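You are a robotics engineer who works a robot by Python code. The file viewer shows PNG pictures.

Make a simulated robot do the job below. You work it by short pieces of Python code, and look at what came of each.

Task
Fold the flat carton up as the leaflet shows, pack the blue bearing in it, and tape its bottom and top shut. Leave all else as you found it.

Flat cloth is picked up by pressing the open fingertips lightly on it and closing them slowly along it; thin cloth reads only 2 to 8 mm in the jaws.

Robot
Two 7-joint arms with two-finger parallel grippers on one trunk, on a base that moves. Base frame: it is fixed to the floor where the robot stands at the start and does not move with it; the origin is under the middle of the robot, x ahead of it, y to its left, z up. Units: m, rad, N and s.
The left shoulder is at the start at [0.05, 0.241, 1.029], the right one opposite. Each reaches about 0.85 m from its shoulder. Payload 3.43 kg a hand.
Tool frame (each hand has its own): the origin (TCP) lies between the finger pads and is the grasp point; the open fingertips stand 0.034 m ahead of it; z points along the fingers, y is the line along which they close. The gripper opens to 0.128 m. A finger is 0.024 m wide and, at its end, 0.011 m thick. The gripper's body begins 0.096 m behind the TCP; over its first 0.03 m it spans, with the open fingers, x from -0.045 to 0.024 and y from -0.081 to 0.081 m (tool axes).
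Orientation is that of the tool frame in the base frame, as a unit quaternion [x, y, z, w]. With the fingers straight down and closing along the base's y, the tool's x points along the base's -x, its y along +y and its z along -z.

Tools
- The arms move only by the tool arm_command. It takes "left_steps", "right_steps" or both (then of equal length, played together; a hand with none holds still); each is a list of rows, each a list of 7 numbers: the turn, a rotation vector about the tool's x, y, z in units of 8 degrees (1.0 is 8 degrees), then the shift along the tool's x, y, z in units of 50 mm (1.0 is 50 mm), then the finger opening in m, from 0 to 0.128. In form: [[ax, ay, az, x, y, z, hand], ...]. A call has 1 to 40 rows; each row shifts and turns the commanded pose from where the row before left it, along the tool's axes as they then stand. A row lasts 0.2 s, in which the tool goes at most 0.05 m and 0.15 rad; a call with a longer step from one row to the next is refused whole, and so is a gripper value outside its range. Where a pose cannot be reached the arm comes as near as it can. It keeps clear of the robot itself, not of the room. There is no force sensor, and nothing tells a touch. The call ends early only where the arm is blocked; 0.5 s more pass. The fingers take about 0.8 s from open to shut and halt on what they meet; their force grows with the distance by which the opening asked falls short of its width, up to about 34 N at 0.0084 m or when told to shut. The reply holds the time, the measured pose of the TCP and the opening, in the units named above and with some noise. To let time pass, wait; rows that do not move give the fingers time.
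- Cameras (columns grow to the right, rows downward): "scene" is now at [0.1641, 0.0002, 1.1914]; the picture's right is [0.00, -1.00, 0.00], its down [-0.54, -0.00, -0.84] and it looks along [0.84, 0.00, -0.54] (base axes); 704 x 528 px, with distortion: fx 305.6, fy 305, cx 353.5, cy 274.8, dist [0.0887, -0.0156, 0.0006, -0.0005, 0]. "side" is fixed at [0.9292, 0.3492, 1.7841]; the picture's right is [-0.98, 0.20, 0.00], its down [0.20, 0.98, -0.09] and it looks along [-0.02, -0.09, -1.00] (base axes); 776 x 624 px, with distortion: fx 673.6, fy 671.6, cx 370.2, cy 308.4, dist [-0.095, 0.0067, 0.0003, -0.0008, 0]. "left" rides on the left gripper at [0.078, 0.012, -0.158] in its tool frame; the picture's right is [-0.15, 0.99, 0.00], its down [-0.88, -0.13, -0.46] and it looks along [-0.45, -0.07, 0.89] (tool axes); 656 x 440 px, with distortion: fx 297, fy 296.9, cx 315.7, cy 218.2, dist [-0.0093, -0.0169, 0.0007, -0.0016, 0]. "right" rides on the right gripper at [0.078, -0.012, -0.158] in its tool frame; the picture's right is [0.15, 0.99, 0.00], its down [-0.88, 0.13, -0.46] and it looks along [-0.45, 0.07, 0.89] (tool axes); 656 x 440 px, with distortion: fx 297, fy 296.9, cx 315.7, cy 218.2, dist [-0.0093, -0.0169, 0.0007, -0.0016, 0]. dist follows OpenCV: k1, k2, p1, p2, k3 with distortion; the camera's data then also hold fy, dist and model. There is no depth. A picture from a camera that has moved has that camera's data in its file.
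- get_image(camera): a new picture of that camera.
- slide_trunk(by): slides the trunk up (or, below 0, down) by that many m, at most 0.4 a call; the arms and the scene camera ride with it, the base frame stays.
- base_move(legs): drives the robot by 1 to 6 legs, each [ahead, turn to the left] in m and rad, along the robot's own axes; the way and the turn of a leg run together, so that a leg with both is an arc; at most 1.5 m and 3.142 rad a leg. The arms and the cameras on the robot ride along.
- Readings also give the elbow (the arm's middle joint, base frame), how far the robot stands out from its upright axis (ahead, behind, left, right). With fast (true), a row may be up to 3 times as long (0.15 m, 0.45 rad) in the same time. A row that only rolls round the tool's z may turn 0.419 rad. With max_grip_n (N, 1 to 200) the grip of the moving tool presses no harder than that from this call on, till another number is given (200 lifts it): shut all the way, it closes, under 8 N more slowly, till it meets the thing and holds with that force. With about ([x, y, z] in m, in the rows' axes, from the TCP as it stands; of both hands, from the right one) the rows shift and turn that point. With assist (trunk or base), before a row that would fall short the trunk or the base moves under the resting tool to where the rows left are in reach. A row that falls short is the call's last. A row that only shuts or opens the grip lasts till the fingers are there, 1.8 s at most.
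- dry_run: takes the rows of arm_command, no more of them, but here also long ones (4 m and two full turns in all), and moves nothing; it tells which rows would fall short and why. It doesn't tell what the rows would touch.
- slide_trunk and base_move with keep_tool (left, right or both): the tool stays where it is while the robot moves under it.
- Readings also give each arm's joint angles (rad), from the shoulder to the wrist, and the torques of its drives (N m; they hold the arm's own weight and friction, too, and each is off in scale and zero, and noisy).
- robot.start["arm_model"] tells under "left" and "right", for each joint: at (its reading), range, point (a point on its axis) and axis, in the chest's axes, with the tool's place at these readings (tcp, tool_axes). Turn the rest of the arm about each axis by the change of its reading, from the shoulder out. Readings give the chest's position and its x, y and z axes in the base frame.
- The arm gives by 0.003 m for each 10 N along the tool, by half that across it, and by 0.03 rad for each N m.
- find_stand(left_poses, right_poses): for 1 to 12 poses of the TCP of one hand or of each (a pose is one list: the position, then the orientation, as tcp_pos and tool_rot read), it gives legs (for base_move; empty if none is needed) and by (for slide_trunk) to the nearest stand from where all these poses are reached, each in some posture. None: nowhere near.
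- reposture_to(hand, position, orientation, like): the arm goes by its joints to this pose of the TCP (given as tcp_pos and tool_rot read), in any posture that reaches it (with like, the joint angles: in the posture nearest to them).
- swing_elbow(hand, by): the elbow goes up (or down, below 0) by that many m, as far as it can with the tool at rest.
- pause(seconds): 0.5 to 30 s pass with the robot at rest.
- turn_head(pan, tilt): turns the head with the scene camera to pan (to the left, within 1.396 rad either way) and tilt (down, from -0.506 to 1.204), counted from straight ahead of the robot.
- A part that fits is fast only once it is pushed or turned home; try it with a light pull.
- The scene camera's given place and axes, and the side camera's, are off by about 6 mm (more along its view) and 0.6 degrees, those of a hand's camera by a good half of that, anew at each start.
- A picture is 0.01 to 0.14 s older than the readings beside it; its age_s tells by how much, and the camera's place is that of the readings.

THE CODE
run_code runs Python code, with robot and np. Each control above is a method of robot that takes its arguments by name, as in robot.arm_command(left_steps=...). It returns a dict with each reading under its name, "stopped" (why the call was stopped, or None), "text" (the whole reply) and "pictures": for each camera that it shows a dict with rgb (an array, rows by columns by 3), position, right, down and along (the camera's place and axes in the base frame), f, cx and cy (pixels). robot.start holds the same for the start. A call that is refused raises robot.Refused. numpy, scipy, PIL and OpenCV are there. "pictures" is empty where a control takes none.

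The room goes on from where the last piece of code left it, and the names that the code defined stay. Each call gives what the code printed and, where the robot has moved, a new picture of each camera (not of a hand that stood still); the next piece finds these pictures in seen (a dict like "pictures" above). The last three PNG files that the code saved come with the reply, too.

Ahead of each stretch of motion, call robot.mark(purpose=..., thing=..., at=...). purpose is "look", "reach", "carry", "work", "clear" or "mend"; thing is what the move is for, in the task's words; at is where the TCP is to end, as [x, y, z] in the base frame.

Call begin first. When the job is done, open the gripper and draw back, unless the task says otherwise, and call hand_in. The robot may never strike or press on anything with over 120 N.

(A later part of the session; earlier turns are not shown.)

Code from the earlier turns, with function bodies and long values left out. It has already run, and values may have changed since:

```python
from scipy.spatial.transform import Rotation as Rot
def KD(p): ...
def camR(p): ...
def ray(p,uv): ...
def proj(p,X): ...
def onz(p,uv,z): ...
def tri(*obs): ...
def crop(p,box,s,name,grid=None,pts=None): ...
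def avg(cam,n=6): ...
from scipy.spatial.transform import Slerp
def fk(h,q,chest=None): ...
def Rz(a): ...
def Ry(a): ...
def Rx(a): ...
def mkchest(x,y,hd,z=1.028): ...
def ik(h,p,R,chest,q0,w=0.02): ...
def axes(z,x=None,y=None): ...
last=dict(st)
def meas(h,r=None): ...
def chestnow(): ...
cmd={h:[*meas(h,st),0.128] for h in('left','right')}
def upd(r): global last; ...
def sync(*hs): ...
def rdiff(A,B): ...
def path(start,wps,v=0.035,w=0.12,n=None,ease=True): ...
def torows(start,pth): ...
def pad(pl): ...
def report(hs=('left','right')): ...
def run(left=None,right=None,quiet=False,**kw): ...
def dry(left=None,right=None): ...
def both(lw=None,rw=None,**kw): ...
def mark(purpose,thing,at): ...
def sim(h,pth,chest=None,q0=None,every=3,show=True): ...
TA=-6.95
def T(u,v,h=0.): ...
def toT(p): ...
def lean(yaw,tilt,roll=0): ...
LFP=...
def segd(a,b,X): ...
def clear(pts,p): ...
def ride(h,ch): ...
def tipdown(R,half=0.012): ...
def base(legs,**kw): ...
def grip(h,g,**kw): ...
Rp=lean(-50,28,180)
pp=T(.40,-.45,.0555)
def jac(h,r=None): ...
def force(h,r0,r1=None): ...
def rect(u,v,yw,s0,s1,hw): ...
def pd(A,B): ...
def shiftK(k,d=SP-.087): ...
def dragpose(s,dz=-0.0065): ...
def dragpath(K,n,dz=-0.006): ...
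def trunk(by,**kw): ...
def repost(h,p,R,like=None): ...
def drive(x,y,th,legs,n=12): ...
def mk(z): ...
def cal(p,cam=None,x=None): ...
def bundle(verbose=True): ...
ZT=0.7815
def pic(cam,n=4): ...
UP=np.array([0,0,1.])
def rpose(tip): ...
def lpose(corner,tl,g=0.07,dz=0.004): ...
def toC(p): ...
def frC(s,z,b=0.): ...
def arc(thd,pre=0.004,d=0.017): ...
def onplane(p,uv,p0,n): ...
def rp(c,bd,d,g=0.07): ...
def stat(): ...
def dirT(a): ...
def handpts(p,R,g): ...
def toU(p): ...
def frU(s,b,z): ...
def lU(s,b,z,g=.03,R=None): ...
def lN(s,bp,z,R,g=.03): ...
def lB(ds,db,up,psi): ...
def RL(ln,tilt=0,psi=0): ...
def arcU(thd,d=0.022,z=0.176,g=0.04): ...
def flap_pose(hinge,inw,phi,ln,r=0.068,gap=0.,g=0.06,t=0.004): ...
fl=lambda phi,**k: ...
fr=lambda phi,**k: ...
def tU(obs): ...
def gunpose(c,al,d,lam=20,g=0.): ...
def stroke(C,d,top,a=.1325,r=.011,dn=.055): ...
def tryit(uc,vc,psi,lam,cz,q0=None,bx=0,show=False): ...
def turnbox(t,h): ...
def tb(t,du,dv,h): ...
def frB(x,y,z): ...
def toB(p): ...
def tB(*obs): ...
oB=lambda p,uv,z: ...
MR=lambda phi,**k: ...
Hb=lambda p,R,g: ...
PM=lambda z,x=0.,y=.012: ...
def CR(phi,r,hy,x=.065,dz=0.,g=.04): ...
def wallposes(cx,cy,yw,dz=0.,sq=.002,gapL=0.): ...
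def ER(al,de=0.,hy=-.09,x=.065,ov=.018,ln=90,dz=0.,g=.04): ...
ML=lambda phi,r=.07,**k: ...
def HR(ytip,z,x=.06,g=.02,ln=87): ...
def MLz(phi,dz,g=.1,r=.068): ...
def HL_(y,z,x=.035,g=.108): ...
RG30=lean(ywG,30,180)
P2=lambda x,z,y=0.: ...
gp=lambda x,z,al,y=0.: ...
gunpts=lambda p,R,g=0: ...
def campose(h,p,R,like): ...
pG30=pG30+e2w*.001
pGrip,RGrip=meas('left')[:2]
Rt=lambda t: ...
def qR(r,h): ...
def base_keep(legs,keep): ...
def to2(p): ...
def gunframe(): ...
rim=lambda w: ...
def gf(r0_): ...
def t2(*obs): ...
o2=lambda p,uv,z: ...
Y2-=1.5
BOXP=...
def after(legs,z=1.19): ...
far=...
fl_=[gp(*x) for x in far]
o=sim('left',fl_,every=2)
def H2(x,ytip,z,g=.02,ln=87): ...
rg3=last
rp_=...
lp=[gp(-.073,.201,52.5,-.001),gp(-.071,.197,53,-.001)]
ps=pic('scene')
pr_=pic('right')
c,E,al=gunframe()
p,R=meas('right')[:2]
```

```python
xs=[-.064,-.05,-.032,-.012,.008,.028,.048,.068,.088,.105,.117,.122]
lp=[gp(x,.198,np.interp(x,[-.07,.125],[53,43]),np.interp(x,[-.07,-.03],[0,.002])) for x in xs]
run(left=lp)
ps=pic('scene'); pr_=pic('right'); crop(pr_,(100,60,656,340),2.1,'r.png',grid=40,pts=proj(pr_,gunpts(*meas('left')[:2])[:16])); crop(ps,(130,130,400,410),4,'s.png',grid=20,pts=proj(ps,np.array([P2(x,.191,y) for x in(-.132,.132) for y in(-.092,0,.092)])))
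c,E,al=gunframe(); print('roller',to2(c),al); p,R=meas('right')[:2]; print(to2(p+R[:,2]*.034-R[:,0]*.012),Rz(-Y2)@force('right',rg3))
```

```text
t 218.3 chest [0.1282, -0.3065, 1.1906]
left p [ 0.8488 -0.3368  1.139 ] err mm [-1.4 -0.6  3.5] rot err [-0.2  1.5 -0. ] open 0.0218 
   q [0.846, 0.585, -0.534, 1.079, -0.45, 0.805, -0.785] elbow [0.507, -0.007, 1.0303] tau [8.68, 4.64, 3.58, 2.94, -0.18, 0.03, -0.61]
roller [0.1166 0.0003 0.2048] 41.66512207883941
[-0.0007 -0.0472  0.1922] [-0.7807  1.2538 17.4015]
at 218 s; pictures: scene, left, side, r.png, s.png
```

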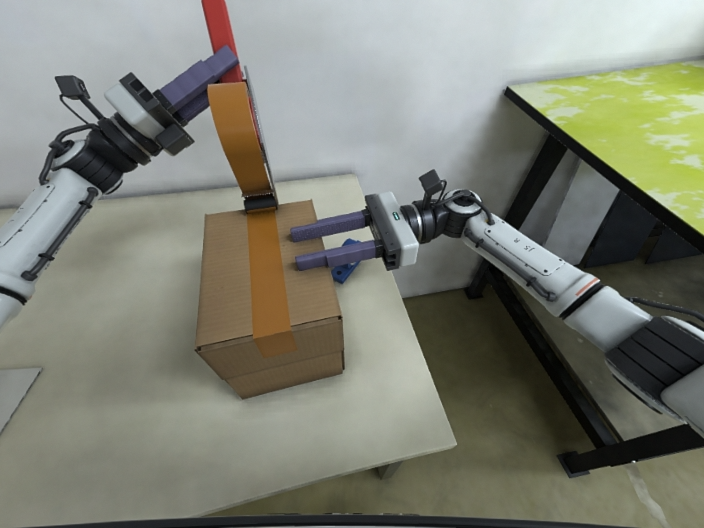

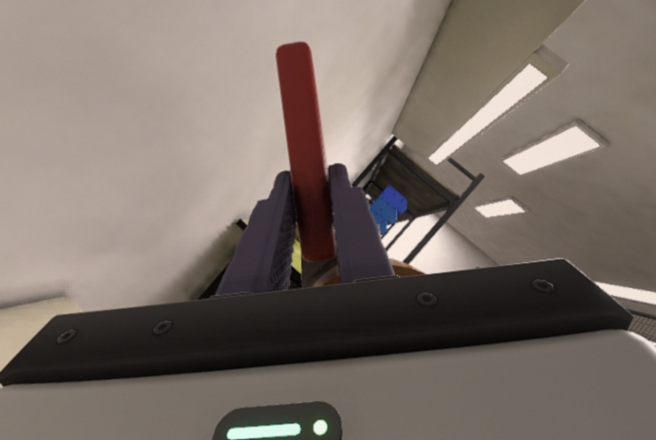

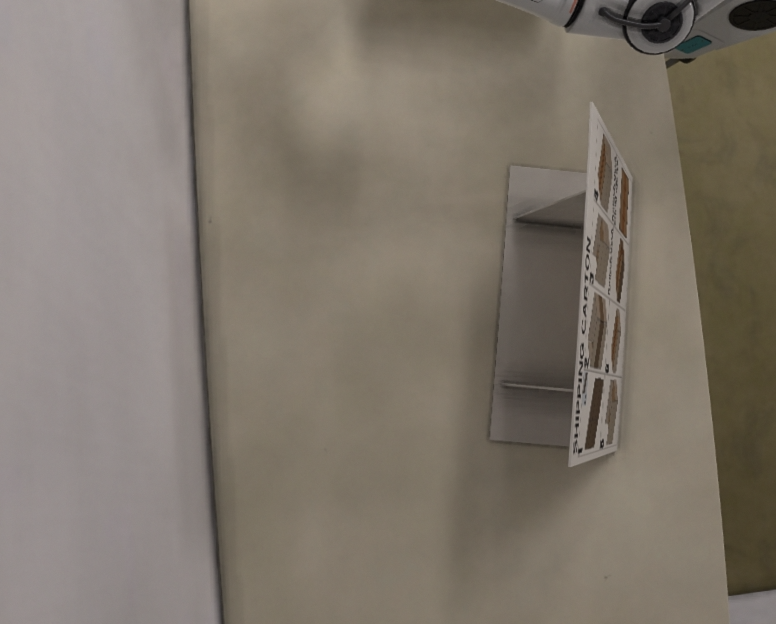

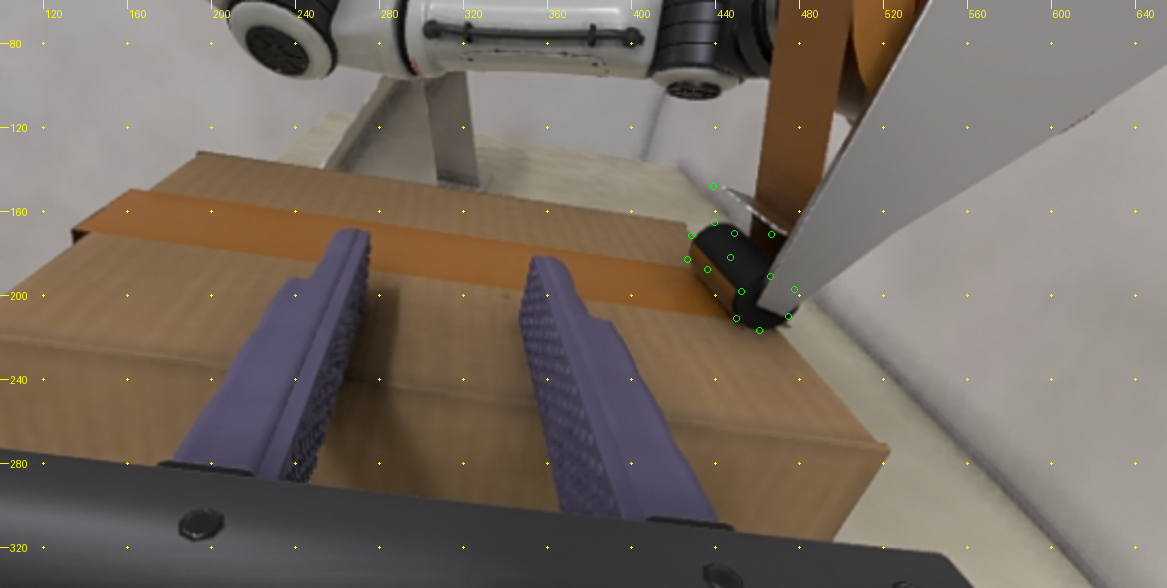

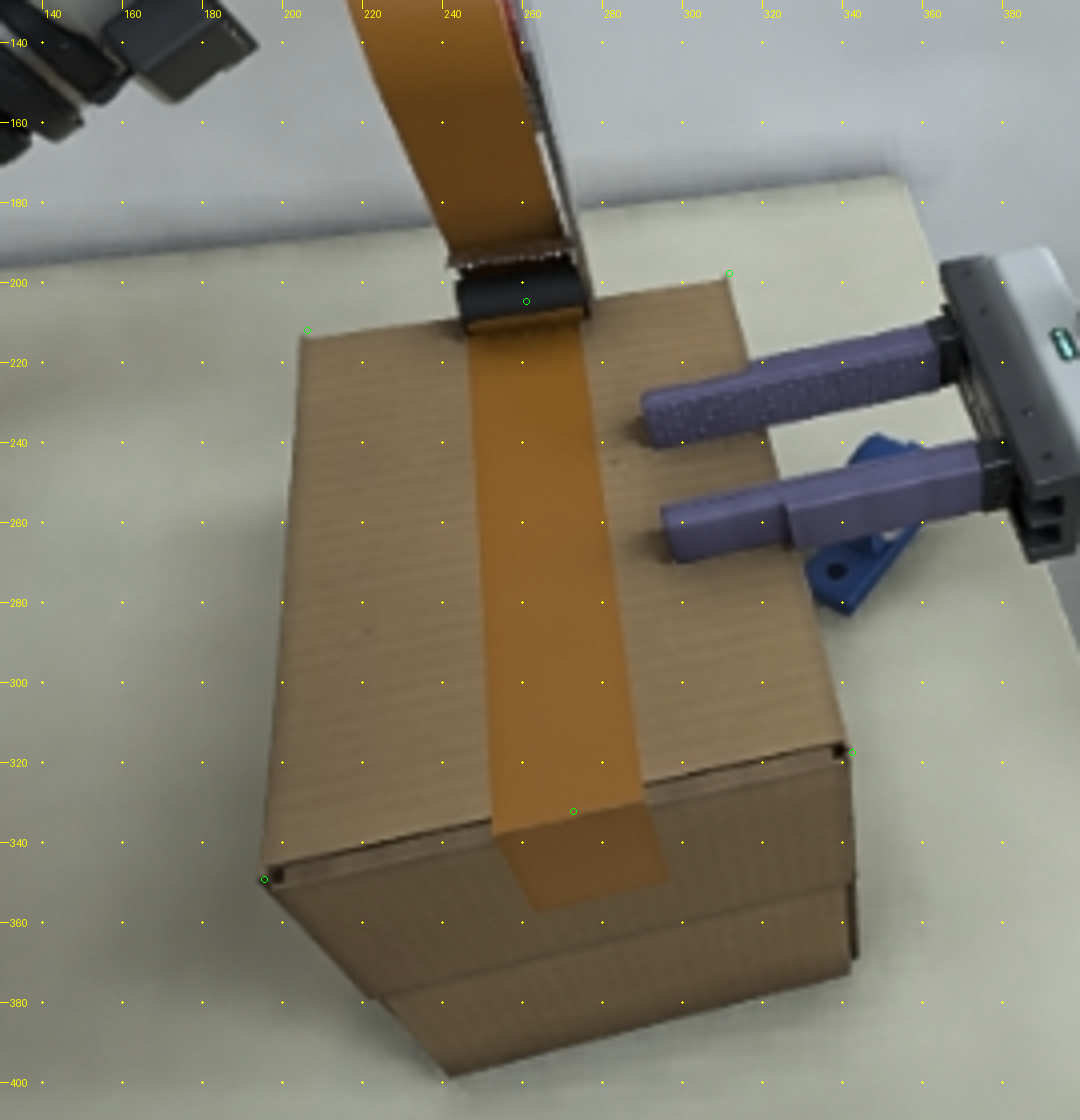

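```python
print('far corners',t2((ps,(311.5,199)),(pr_,(523,272))),t2((ps,(205,213.5)),(pr_,(427,166))))
W_=[(.131,.199,42),(.138,.198,40.5),(.142,.194,39),(.142,.187,37.5),(.139,.178,36),(.1365,.166,35),(.136,.152,35),(.136,.14,35),(.136,.134,35)]
lp=[gp(x,z,a,.002) for x,z,a in W_]
assert dry(left=lp)
run(left=lp)
ps=pic('scene'); pr_=pic('right'); pl_=pic('left'); crop(pr_,(300,60,656,340),3,'r.png',grid=40,pts=proj(pr_,gunpts(*meas('left')[:2])[:16])); crop(ps,(130,90,400,410),3.6,'s.png',grid=20,pts=proj(ps,np.array([P2(x,.191,y) for x in(-.132,.132) for y in(-.092,0,.092)])))
c,E,al=gunframe(); print('roller',to2(c),al); p,R=meas('right')[:2]; print(to2(p+R[:,2]*.034-R[:,0]*.012),Rz(-Y2)@force('right',rg3))
```

```text
far corners (array([ 0.1319, -0.0911,  0.1911]), [0.0019, 0.0019]) (array([0.1317, 0.0945, 0.191 ]), [0.0017, 0.0017])
dry 9 rows: every row is in reach
t 220.5 chest [0.1277, -0.3056, 1.1919]
left p [ 0.8838 -0.3407  1.0516] err mm [-1.2 -1.4 -1.1] rot err [ 0.2 -1.5  0.7] open 0.0219 
   q [0.918, 0.431, -0.545, 0.642, -0.452, 1.016, -0.909] elbow [0.517, -0.0591, 1.0273] tau [10.99, 3.05, 3.21, 5.1, 2.05, 1.45, 0.61]
roller [ 0.1387 -0.0004  0.1291] 36.50221990892239
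[ 0.0001 -0.0471  0.1922] [-1.2315  1.2242 18.4324]
at 221 s; pictures: scene, left, side, r.png, s.png
```

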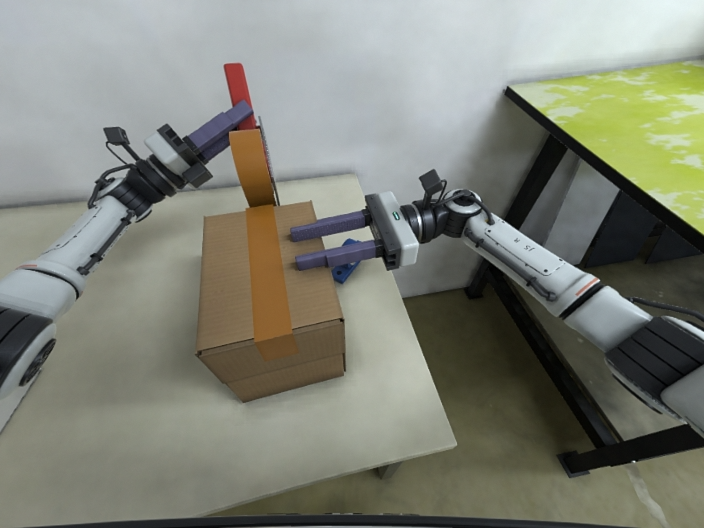

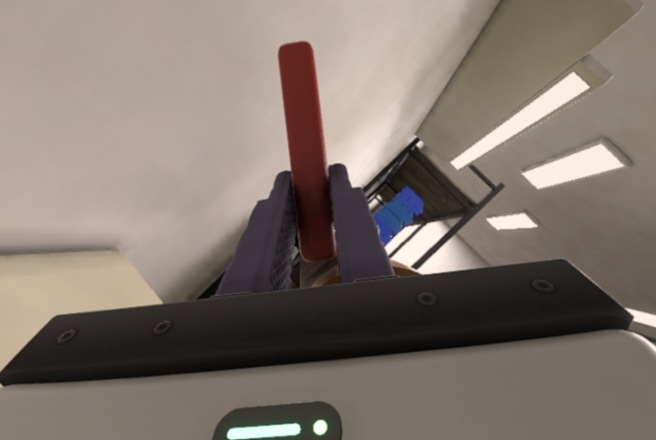

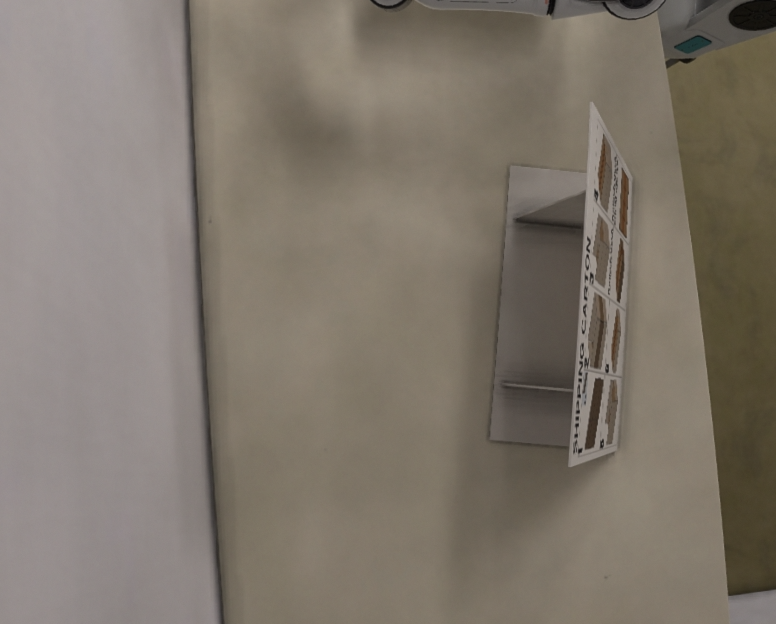

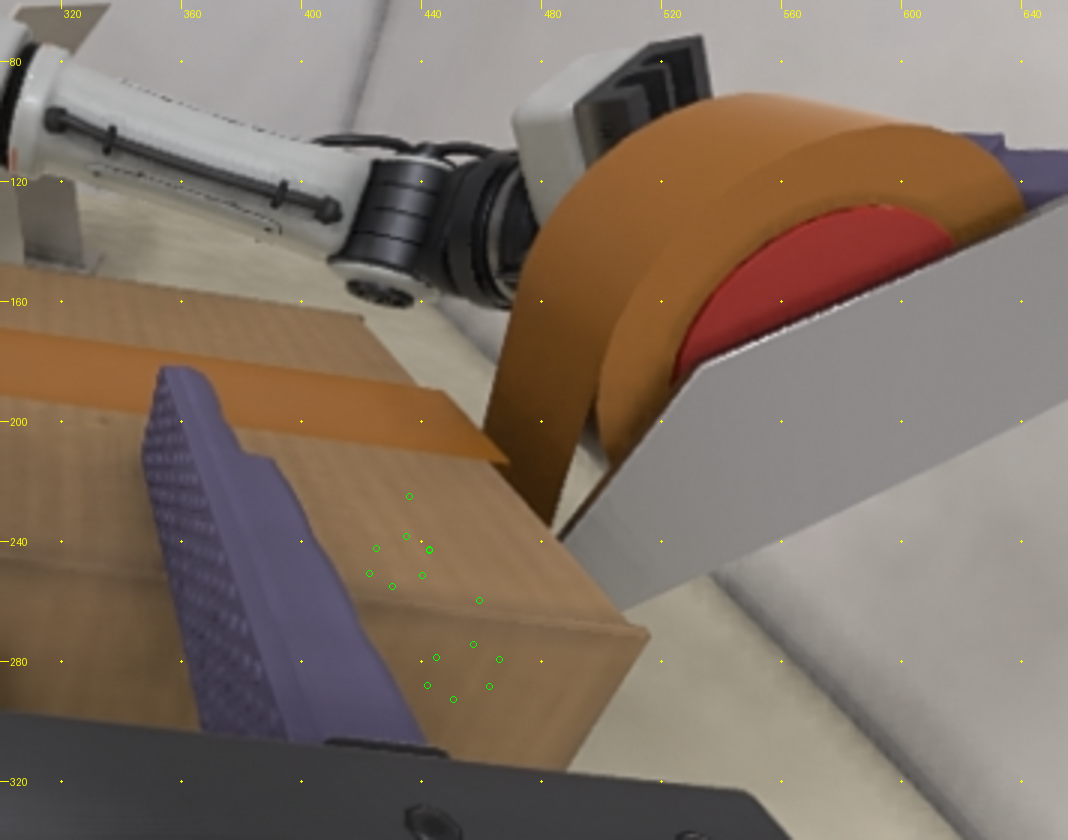

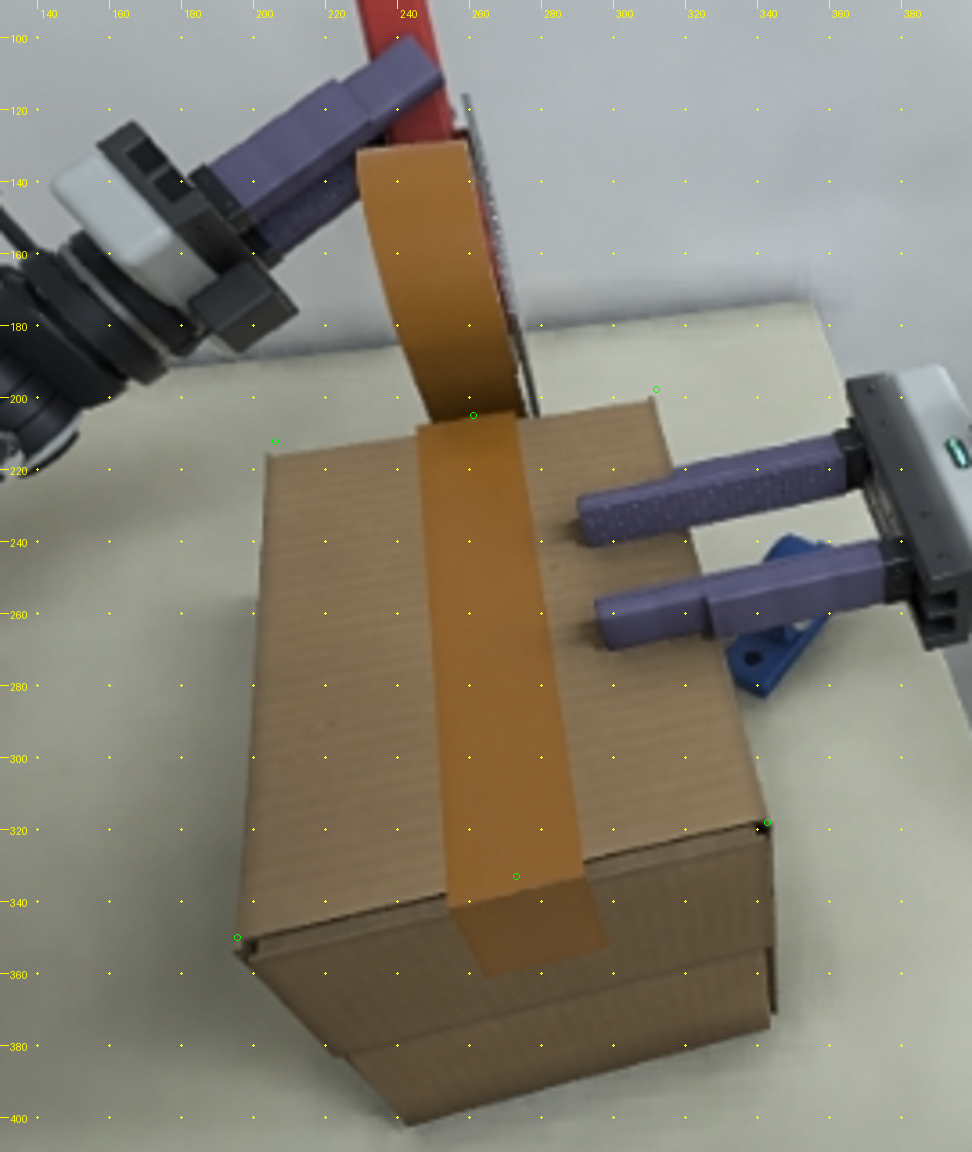

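```python
XW=.1387-.012
def bl(al): a=np.radians(al); return .011*np.cos(a)-.025*np.sin(a)
def cutpose(al,z=.134,inter=.004): return gp(XW+max(.012,-bl(al))-inter,z,al,.002)
def gstat():
    c,E,al=gunframe(); print('roller',np.round(to2(c),4),'al %.1f'%al,'blade',np.round(to2(c+E[0]*.011+E[1]*.025),4),'tau',last['left_joint torques'])
mark("work","cut the tape at the far wall with the gun's blade",cutpose(62)[0])
lp=[cutpose(a) for a in(40,46,52,57,61,63)]
print([round(pd(gunpts(p,R)[16:42],BOXP),3) for p,R,g in lp])
run(left=lp); gstat()
ps=pic('scene'); pr_=pic('right'); crop(pr_,(300,20,656,340),3,'r.png',grid=40,pts=proj(pr_,gunpts(*meas('left')[:2])[:16])); crop(ps,(130,60,400,410),3.2,'s.png',grid=20,pts=proj(ps,np.array([P2(x,.191,y) for x in(-.132,.132) for y in(-.092,0,.092)])))
```

```text
[np.float64(0.02), np.float64(0.02), np.float64(0.016), np.float64(0.013), np.float64(0.011), np.float64(0.01)]
t 222.1 chest [0.1275, -0.3055, 1.192]
left p [ 0.8084 -0.3309  1.1068] err mm [0.2 1.5 3.5] rot err [-0.3 -1.7  0.8] open 0.0219 
   q [0.738, 0.487, -0.391, 0.993, -0.445, 1.08, -1.274] elbow [0.4916, -0.0283, 0.999] tau [7.64, 2.73, 0.38, 3.94, 0.46, 1.88, 0.56]
roller [0.1459 0.0022 0.1358] al 64.7 blade [0.1279 0.002  0.1564] tau [7.64, 2.73, 0.38, 3.94, 0.46, 1.88, 0.56]
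at 222 s; pictures: scene, left, side, r.png, s.png
```

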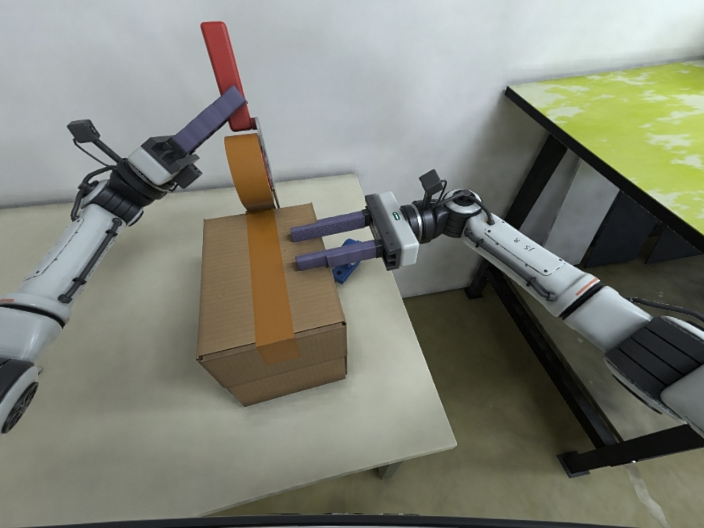

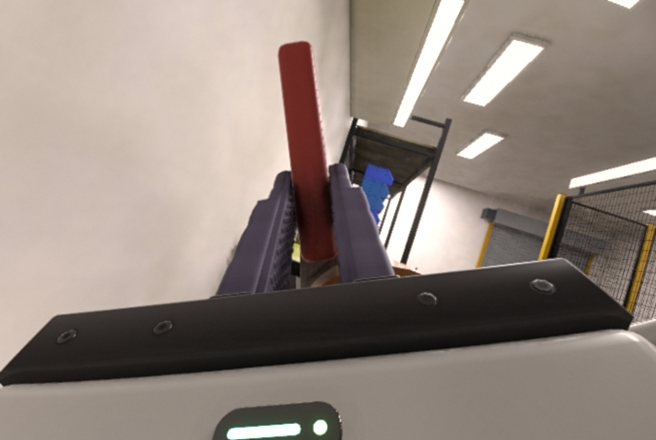

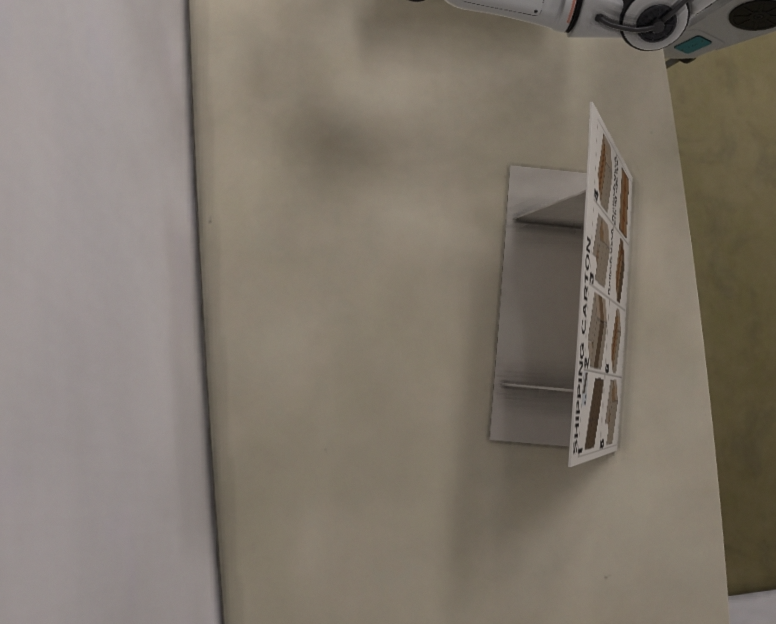

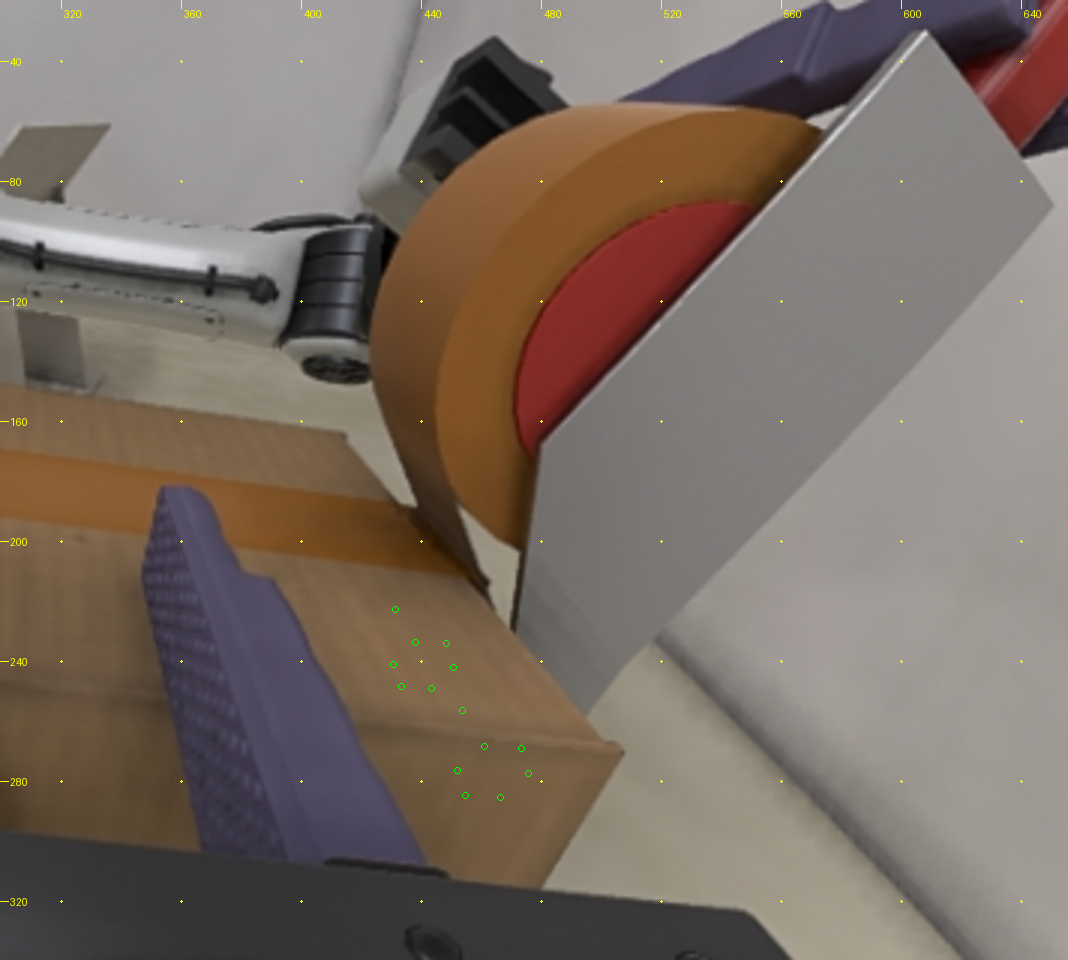

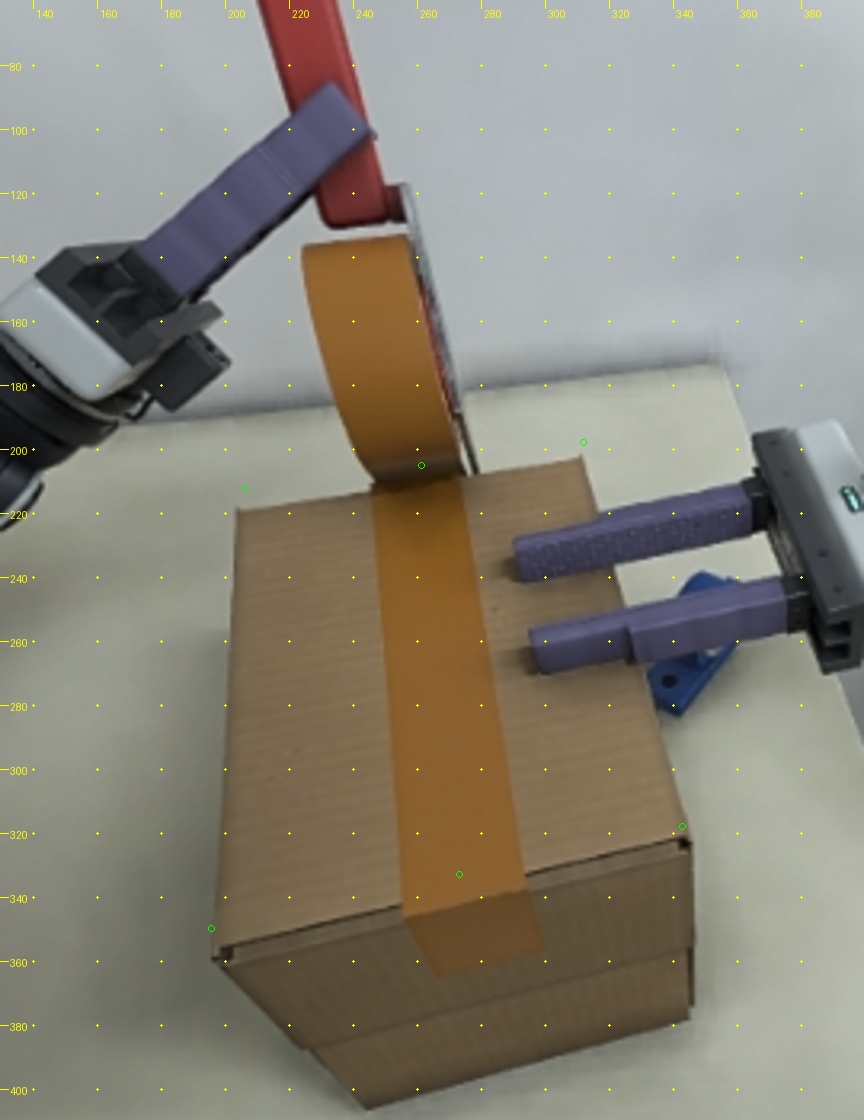

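```python
print('far corners',t2((ps,(311.5,202.5)),(pr_,(507.5,270.5))),t2((ps,(203.5,219)),(pr_,(415,164.5))))
print('right cam only',o2(pr_,(507.5,270.5),.191),o2(pr_,(415,164.5),.191),'tape corner',o2(pr_,(463,215),.193))
c,E,al=gunframe()
def ong(p,uv,w):
    X=onplane(p,uv,c+E[2]*w,E[2])-c; return np.round([X@E[0],X@E[1]],4)
for uv in[(479.5,168),(471,229),(607,30),(650,87),(521,229),(496,256)]: print(uv,ong(pr_,uv,.03))
for uv in[(445,160),(473,203),(520,56)]: print('roll',uv,ong(pr_,uv,.024),np.linalg.norm(ong(pr_,uv,.024)-[.105,.059]))
print('tape run',ong(pr_,(447,170),.024),ong(pr_,(464,222),.024))
```

```text
far corners (array([ 0.1228, -0.0893,  0.1907]), [0.0021, 0.0021]) (array([0.1175, 0.0963, 0.1913]), [0.002, 0.002])
right cam only [ 0.1258 -0.0874  0.191 ] [0.121  0.1023 0.191 ] tape corner [ 0.125  -0.0206  0.193 ]
(479.5, 168) [0.0775 0.069 ]
(471, 229) [0.0383 0.0339]
(607, 30) [0.1838 0.0706]
(650, 87) [0.1846 0.0147]
(521, 229) [ 0.0613 -0.0009]
(496, 256) [ 0.0317 -0.0057]
roll (445, 160) [0.0675 0.0909] 0.04923271270202363
roll (473, 203) [0.0549 0.0462] 0.05170928349919384
roll (520, 56) [0.1429 0.1009] 0.056497964565106244
tape run [0.0628 0.084 ] [0.0387 0.0388]
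at 222 s; pictures: none, as the robot has not moved
```

```python
lp=[gp(.146,.136,61,.002),gp(.154,.138,59,.002),gp(.164,.141,57,.002),gp(.172,.144,56,.002),gp(.176,.145,56,.002)]
assert dry(left=lp)
run(left=lp); gstat()
ps=pic('scene',8); pr_=pic('right',8); crop(pr_,(400,120,600,320),5.5,'r.png',grid=20,pts=proj(pr_,gunpts(*meas('left')[:2])[:16])); crop(ps,(200,140,320,240),9,'s.png',grid=20,pts=proj(ps,gunpts(*meas('left')[:2])[14:16]))
```

```text
dry 5 rows: every row is in reach
t 224.2 chest [0.1273, -0.3056, 1.1919]
left p [ 0.8641 -0.3382  1.1042] err mm [-2.3 -0.6 -1.3] rot err [-0.2  0.   0.2] open 0.0218 
   q [0.97, 0.401, -0.459, 0.593, -0.468, 1.189, -1.183] elbow [0.5266, -0.0689, 1.0424] tau [12.73, 3.24, 3.65, 4.93, 2.36, 0.36, 0.09]
roller [0.1738 0.0003 0.1438] al 56.0 blade [0.1592 0.0003 0.1669] tau [12.73, 3.24, 3.65, 4.93, 2.36, 0.36, 0.09]
at 224 s; pictures: scene, left, side, r.png, s.png
```

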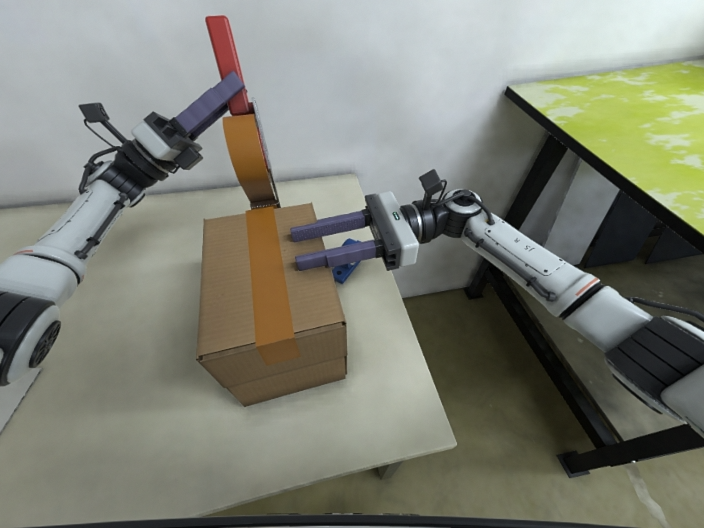

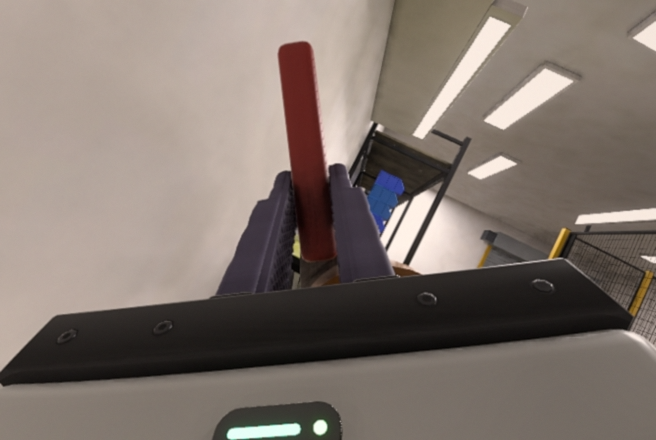

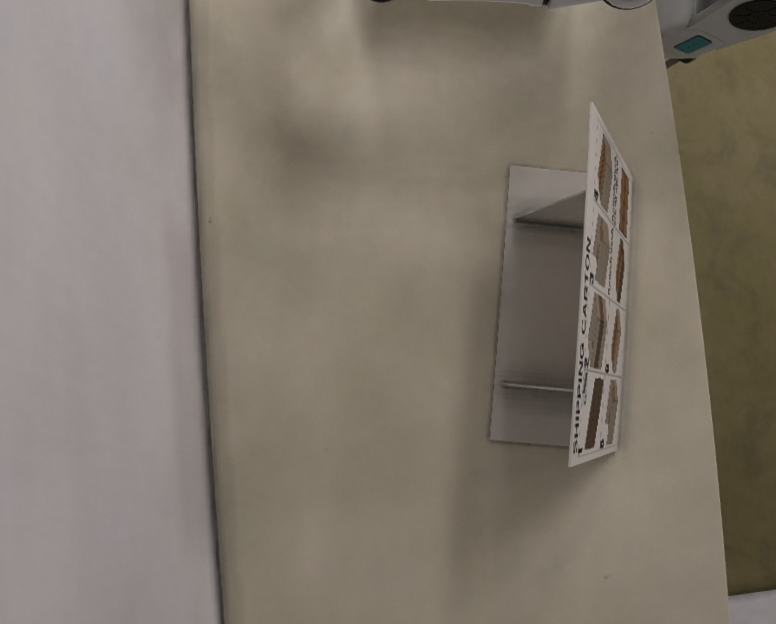

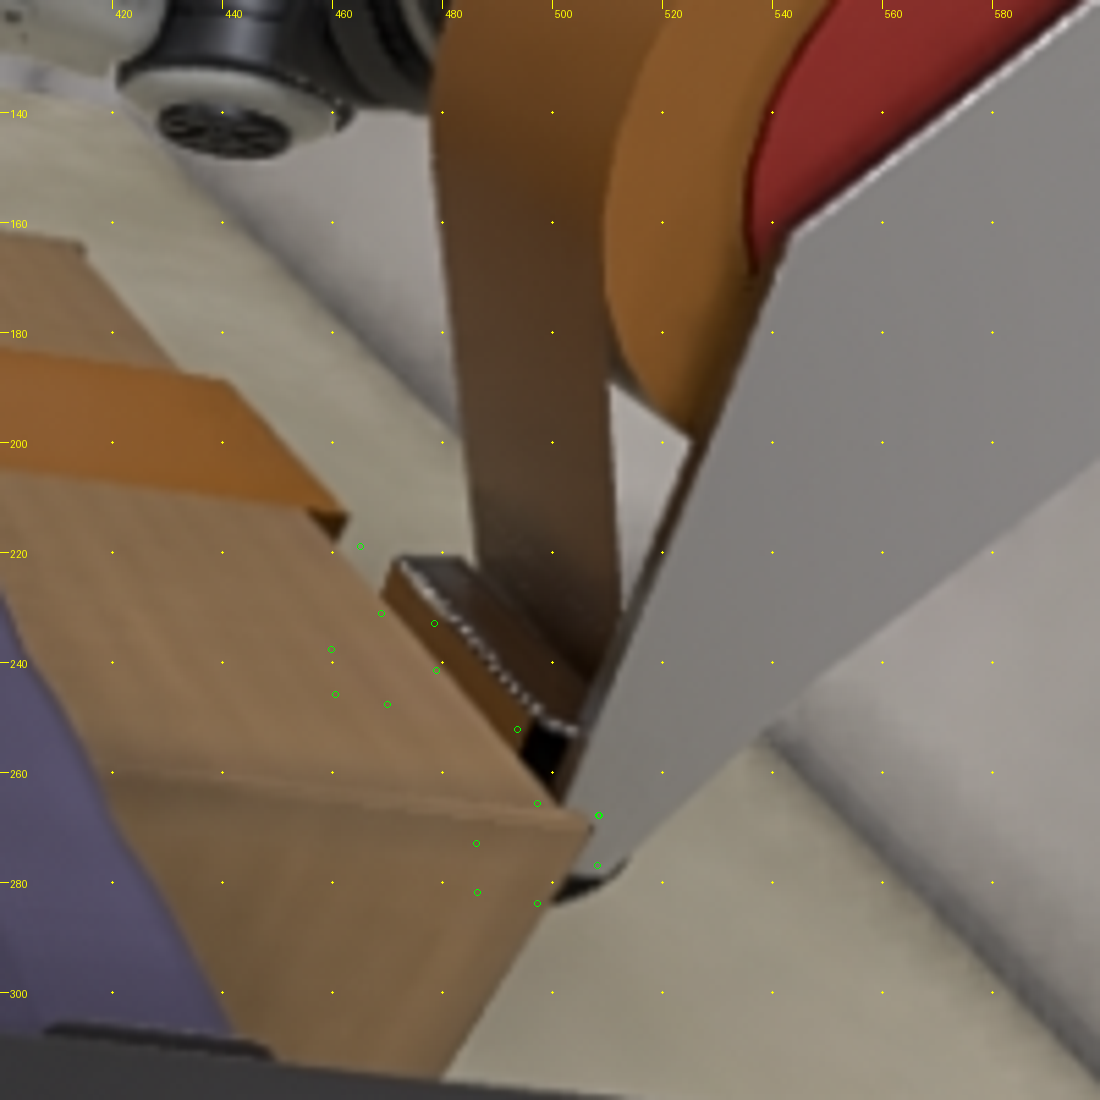

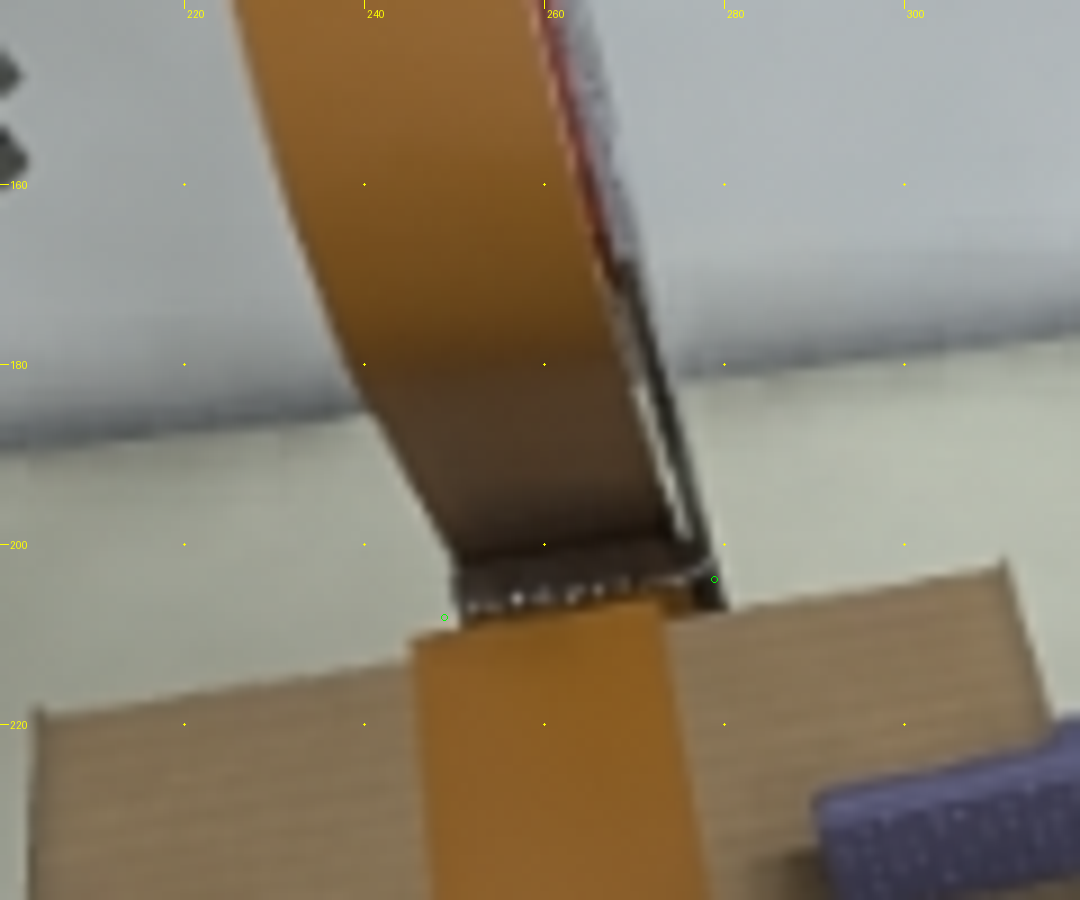

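```python
cn=[onz(ps,uv,ZT+.191) for uv in[(196,359),(346,322),(311.5,202.5),(203.5,219)]]
print([np.round(to2(c),4) for c in cn])
C3=np.mean(cn,0); C3[2]=ZT; dd=(cn[2]+cn[3]-cn[0]-cn[1]); Y3=np.degrees(np.arctan2(dd[1],dd[0])); C3=C3+Rz(Y3)@np.array([.001,0,0])
print(toT(C3),Y3-TA)
def boxcloud(C,Y,top,flaps=0):
    P=lambda x,z,y: C+Rz(Y)@np.array([x,y,z]); H=top+flaps
    return np.array(([P(x,top,y) for x in np.linspace(-.132,.132,23) for y in np.linspace(-.093,.093,15)] if not flaps else [])+[P(x,z,s*.093) for x in np.linspace(-.132,.132,23) for z in np.linspace(0,H,15) for s in(-1,1)]+[P(s*.132,z,y) for y in np.linspace(-.093,.093,15) for z in np.linspace(0,H,15) for s in(-1,1)])
BOXP=boxcloud(C3,Y3,.192)
p0,R0,_=cmd['left']; sl=Slerp([0,1],Rot.from_matrix([R0,RG30])); Rt=lambda t: sl(t).as_matrix()
print(np.degrees(np.linalg.norm(rdiff(R0,RG30))),toT(p0))
lw=[[T(.525,-.255,.335),Rt(.1),0],[T(.49,-.175,.31),Rt(.42),0],[T(.44,-.115,.22),Rt(.8),0],[pG30+UP*.06,RG30,0],[pG30+UP*.0005,RG30,0]]
lp=path(cmd['left'],lw,v=.03,w=.11)
o=sim('left',lp,show=False)
for (p,R,g),(q,pts) in zip(lp,o):
    G_=gunpts(p,R); H=handpts(p,R,.022)
    print(np.round(toT(p),2),np.round(q,2),'box %.3f %.3f lf %.3f %.3f zmin %.3f sw %.3f'%(pd(G_,BOXP),pd(H,BOXP),pd(G_,LFP),clear(pts,p),G_[:,2].min()-ZT,np.linalg.norm(pts[5]-pts[1])))
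print(Rp,pp,np.degrees(np.arccos(-Rp[2,2])),np.degrees(np.arctan2(Rp[1,2],Rp[0,2])))
```

```text
[array([-0.1446,  0.0904,  0.191 ]), array([-0.1393, -0.0948,  0.191 ]), array([ 0.1188, -0.0892,  0.191 ]), array([0.1146, 0.0956, 0.191 ])]
[ 0.2683 -0.2977 -0.    ] 3.049344618223182
90.00441883817753 [ 0.5386 -0.2745  0.324 ]
[ 0.54 -0.27  0.33] [ 0.96  0.44 -0.48  0.66 -0.49  1.15 -1.14] box 0.038 0.092 lf 0.421 0.169 zmin 0.137 sw 0.590
[ 0.53 -0.26  0.33] [ 0.94  0.53 -0.51  0.8  -0.53  1.09 -1.06] box 0.031 0.105 lf 0.402 0.145 zmin 0.141 sw 0.577
[ 0.52 -0.24  0.33] [ 0.94  0.62 -0.56  0.9  -0.58  1.06 -0.99] box 0.025 0.116 lf 0.377 0.121 zmin 0.140 sw 0.567
[ 0.51 -0.23  0.33] [ 0.95  0.71 -0.6   0.96 -0.63  1.06 -0.93] box 0.019 0.123 lf 0.349 0.103 zmin 0.138 sw 0.559
[ 0.51 -0.21  0.33] [ 0.96  0.78 -0.64  1.01 -0.68  1.07 -0.89] box 0.018 0.133 lf 0.317 0.091 zmin 0.136 sw 0.553
[ 0.5  -0.19  0.32] [ 0.98  0.85 -0.67  1.05 -0.74  1.09 -0.85] box 0.025 0.144 lf 0.286 0.085 zmin 0.134 sw 0.548
[ 0.49 -0.18  0.31] [ 1.01  0.9  -0.71  1.09 -0.8   1.11 -0.81] box 0.044 0.138 lf 0.258 0.086 zmin 0.134 sw 0.543
[ 0.48 -0.16  0.3 ] [ 1.03  0.96 -0.75  1.13 -0.86  1.12 -0.77] box 0.056 0.122 lf 0.233 0.090 zmin 0.134 sw 0.536
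[ 0.47 -0.15  0.29] [ 1.04  1.   -0.79  1.18 -0.93  1.13 -0.74] box 0.060 0.104 lf 0.211 0.096 zmin 0.132 sw 0.529
[ 0.46 -0.14  0.27] [ 1.05  1.05 -0.82  1.23 -1.    1.14 -0.72] box 0.056 0.086 lf 0.192 0.101 zmin 0.130 sw 0.521
[ 0.46 -0.13  0.26] [ 1.05  1.09 -0.86  1.29 -1.07  1.14 -0.69] box 0.050 0.070 lf 0.175 0.105 zmin 0.126 sw 0.511
[ 0.45 -0.12  0.24] [ 1.06  1.12 -0.9   1.35 -1.15  1.14 -0.65] box 0.049 0.061 lf 0.161 0.108 zmin 0.123 sw 0.502
[ 0.44 -0.11  0.22] [ 1.06  1.14 -0.93  1.4  -1.24  1.13 -0.62] box 0.059 0.060 lf 0.150 0.109 zmin 0.119 sw 0.492
[ 0.43 -0.11  0.19] [ 1.03  1.17 -0.96  1.45 -1.29  1.1  -0.6 ] box 0.066 0.060 lf 0.144 0.105 zmin 0.108 sw 0.482
[ 0.42 -0.1   0.17] [ 1.    1.19 -1.    1.5  -1.36  1.07 -0.58] box 0.063 0.063 lf 0.139 0.099 zmin 0.093 sw 0.473
[ 0.41 -0.09  0.14] [ 0.97  1.2  -1.03  1.54 -1.44  1.04 -0.55] box 0.063 0.068 lf 0.138 0.091 zmin 0.078 sw 0.466
[ 0.41 -0.09  0.11] [ 0.95  1.18 -1.07  1.55 -1.54  1.01 -0.51] box 0.064 0.071 lf 0.143 0.086 zmin 0.063 sw 0.464
[ 0.41 -0.09  0.08] [ 0.91  1.16 -1.09  1.52 -1.56  0.96 -0.53] box 0.063 0.071 lf 0.156 0.075 zmin 0.036 sw 0.470
[ 0.41 -0.09  0.05] [ 0.88  1.13 -1.11  1.48 -1.56  0.91 -0.56] box 0.064 0.071 lf 0.168 0.068 zmin 0.012 sw 0.477
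[ 0.41 -0.09  0.04] [ 0.86  1.12 -1.11  1.47 -1.56  0.89 -0.57] box 0.063 0.071 lf 0.173 0.067 zmin 0.002 sw 0.480
[[ 0.5675 -0.766   0.3018]
 [-0.6764 -0.6428 -0.3596]
 [ 0.4695  0.     -0.8829]] [ 0.7076 -0.4951  0.8405] 27.999999999999996 -50.00000000000001
at 224 s; pictures: none, as the robot has not moved
```

```python
pG30=T(.43,-.108,0); pG30[2]=pGrip[2]
lw=[[T(.537,-.235,.333),Rt(.1),0],[T(.505,-.16,.305),Rt(.42),0],[T(.46,-.122,.21),Rt(.82),0],[pG30+UP*.055,RG30,0],[pG30+UP*.0005,RG30,0]]
lp=path(cmd['left'],lw,v=.03,w=.11)
o=sim('left',lp,show=False)
print(np.round([[pd(gunpts(p,R),BOXP),pd(handpts(p,R,.022),BOXP),clear(pts,p),np.linalg.norm(pts[5]-pts[1])] for (p,R,g),(q,pts) in zip(lp,o)],3).T)
d3=Rz(Y3)[:,0]; y3_=Rz(Y3)[:,1]; P3=lambda x,y,z: C3+d3*x+y3_*y+UP*z
def RF(th,Y=None): return lean((Y3 if Y is None else Y)+90,90,180)@Rz(th)
ZF=.123
pre=[P3(0,-.092-.02-.034,ZF),RF(180),.06]
p0,R0,_=cmd['right']
rw=[[p0+UP*.025-y3_*.02,R0,.05],[P3(0,-.15,.215),RF(25),.055],[P3(0,-.165,.17),RF(90),.06],[P3(0,-.158,.13),RF(150),.06],pre]
rp_=path(cmd['right'],rw,v=.03,w=.14)
o=sim('right',rp_,every=3)
BRG=np.array([T(.406+a*np.cos(np.radians(-43))-b*np.sin(np.radians(-43)),-.455+a*np.sin(np.radians(-43))+b*np.cos(np.radians(-43)),h) for a in np.linspace(-.0625,.0625,6) for b in(-.019,.019) for h in(.015,.064 if abs(a)<.04 else 0)])
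print(len(lp),len(rp_),np.round([pd(handpts(*x),BOXP) for x in rp_],3),np.round([pd(handpts(*x),BRG) for x in rp_],3))
print('lowest',np.round([toT(min(handpts(*x),key=lambda v:v[2])) for x in rp_[-8:]],3))
dry(left=lp,right=rp_)
```

```text
[[0.042 0.042 0.04  0.036 0.033 0.044 0.057 0.061 0.057 0.054 0.053 0.053 0.058 0.063 0.07  0.069 0.069 0.069 0.069]
 [0.098 0.119 0.133 0.144 0.153 0.153 0.14  0.124 0.106 0.09  0.076 0.07  0.069 0.065 0.063 0.063 0.063 0.063 0.063]
 [0.168 0.143 0.121 0.104 0.092 0.086 0.088 0.092 0.096 0.1   0.104 0.106 0.106 0.1   0.094 0.088 0.081 0.076 0.074]
 [0.594 0.589 0.585 0.58  0.573 0.567 0.56  0.553 0.545 0.535 0.525 0.515 0.505 0.496 0.487 0.484 0.488 0.496 0.499]]
0 [ 0.88  0.37 -0.95  1.2  -0.81  1.2  -1.51] err 0.000 0.00 elbow [ 0.29 -0.72  1.01] wrist [ 0.58 -0.65  1.01]
3 [ 0.89  0.45 -0.94  1.16 -0.69  1.32 -1.29] err 0.000 0.00 elbow [ 0.27 -0.74  1.02] wrist [ 0.57 -0.7   1.01]
6 [ 0.9   0.48 -1.    1.1  -0.6   1.36 -0.97] err 0.000 0.00 elbow [ 0.27 -0.75  1.03] wrist [ 0.57 -0.72  0.99]
9 [ 0.92  0.48 -1.07  1.04 -0.53  1.38 -0.64] err 0.000 0.00 elbow [ 0.27 -0.75  1.03] wrist [ 0.57 -0.73  0.97]
12 [ 0.94  0.47 -1.15  0.98 -0.48  1.39 -0.31] err 0.000 0.00 elbow [ 0.28 -0.74  1.03] wrist [ 0.57 -0.73  0.95]
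15 [ 0.96  0.45 -1.23  0.92 -0.42  1.4   0.03] err 0.000 0.00 elbow [ 0.28 -0.74  1.03] wrist [ 0.57 -0.73  0.94]
18 [ 0.97  0.43 -1.31  0.85 -0.36  1.41  0.37] err 0.000 0.00 elbow [ 0.29 -0.73  1.03] wrist [ 0.57 -0.72  0.92]
21 [ 0.98  0.41 -1.38  0.82 -0.3   1.42  0.73] err 0.000 0.00 elbow [ 0.29 -0.73  1.03] wrist [ 0.57 -0.72  0.91]
24 [ 1.    0.39 -1.45  0.81 -0.24  1.39  1.09] err 0.000 0.00 elbow [ 0.3  -0.73  1.04] wrist [ 0.57 -0.71  0.9 ]
25 [ 1.    0.39 -1.46  0.81 -0.24  1.39  1.13] err 0.000 0.00 elbow [ 0.3  -0.73  1.04] wrist [ 0.57 -0.71  0.9 ]
19 26 [0.002 0.014 0.012 0.009 0.02  0.023 0.026 0.029 0.031 0.033 0.034 0.035 0.035 0.035 0.035 0.034 0.034 0.033 0.031 0.03  0.029 0.027 0.024 0.021 0.018 0.017] [0.11  0.126 0.12  0.118 0.119 0.121 0.125 0.125 0.121 0.115 0.109 0.104 0.102 0.101 0.102 0.104 0.107 0.11  0.111 0.101 0.093 0.085 0.079 0.073 0.07  0.069]
lowest [[ 0.246 -0.556  0.063]
 [ 0.349 -0.604  0.058]
 [ 0.338 -0.603  0.047]
 [ 0.326 -0.602  0.038]
 [ 0.314 -0.6    0.031]
 [ 0.3   -0.597  0.026]
 [ 0.289 -0.594  0.023]
 [ 0.284 -0.593  0.023]]
dry 26 rows: every row is in reach
at 224 s; pictures: scene, side
```

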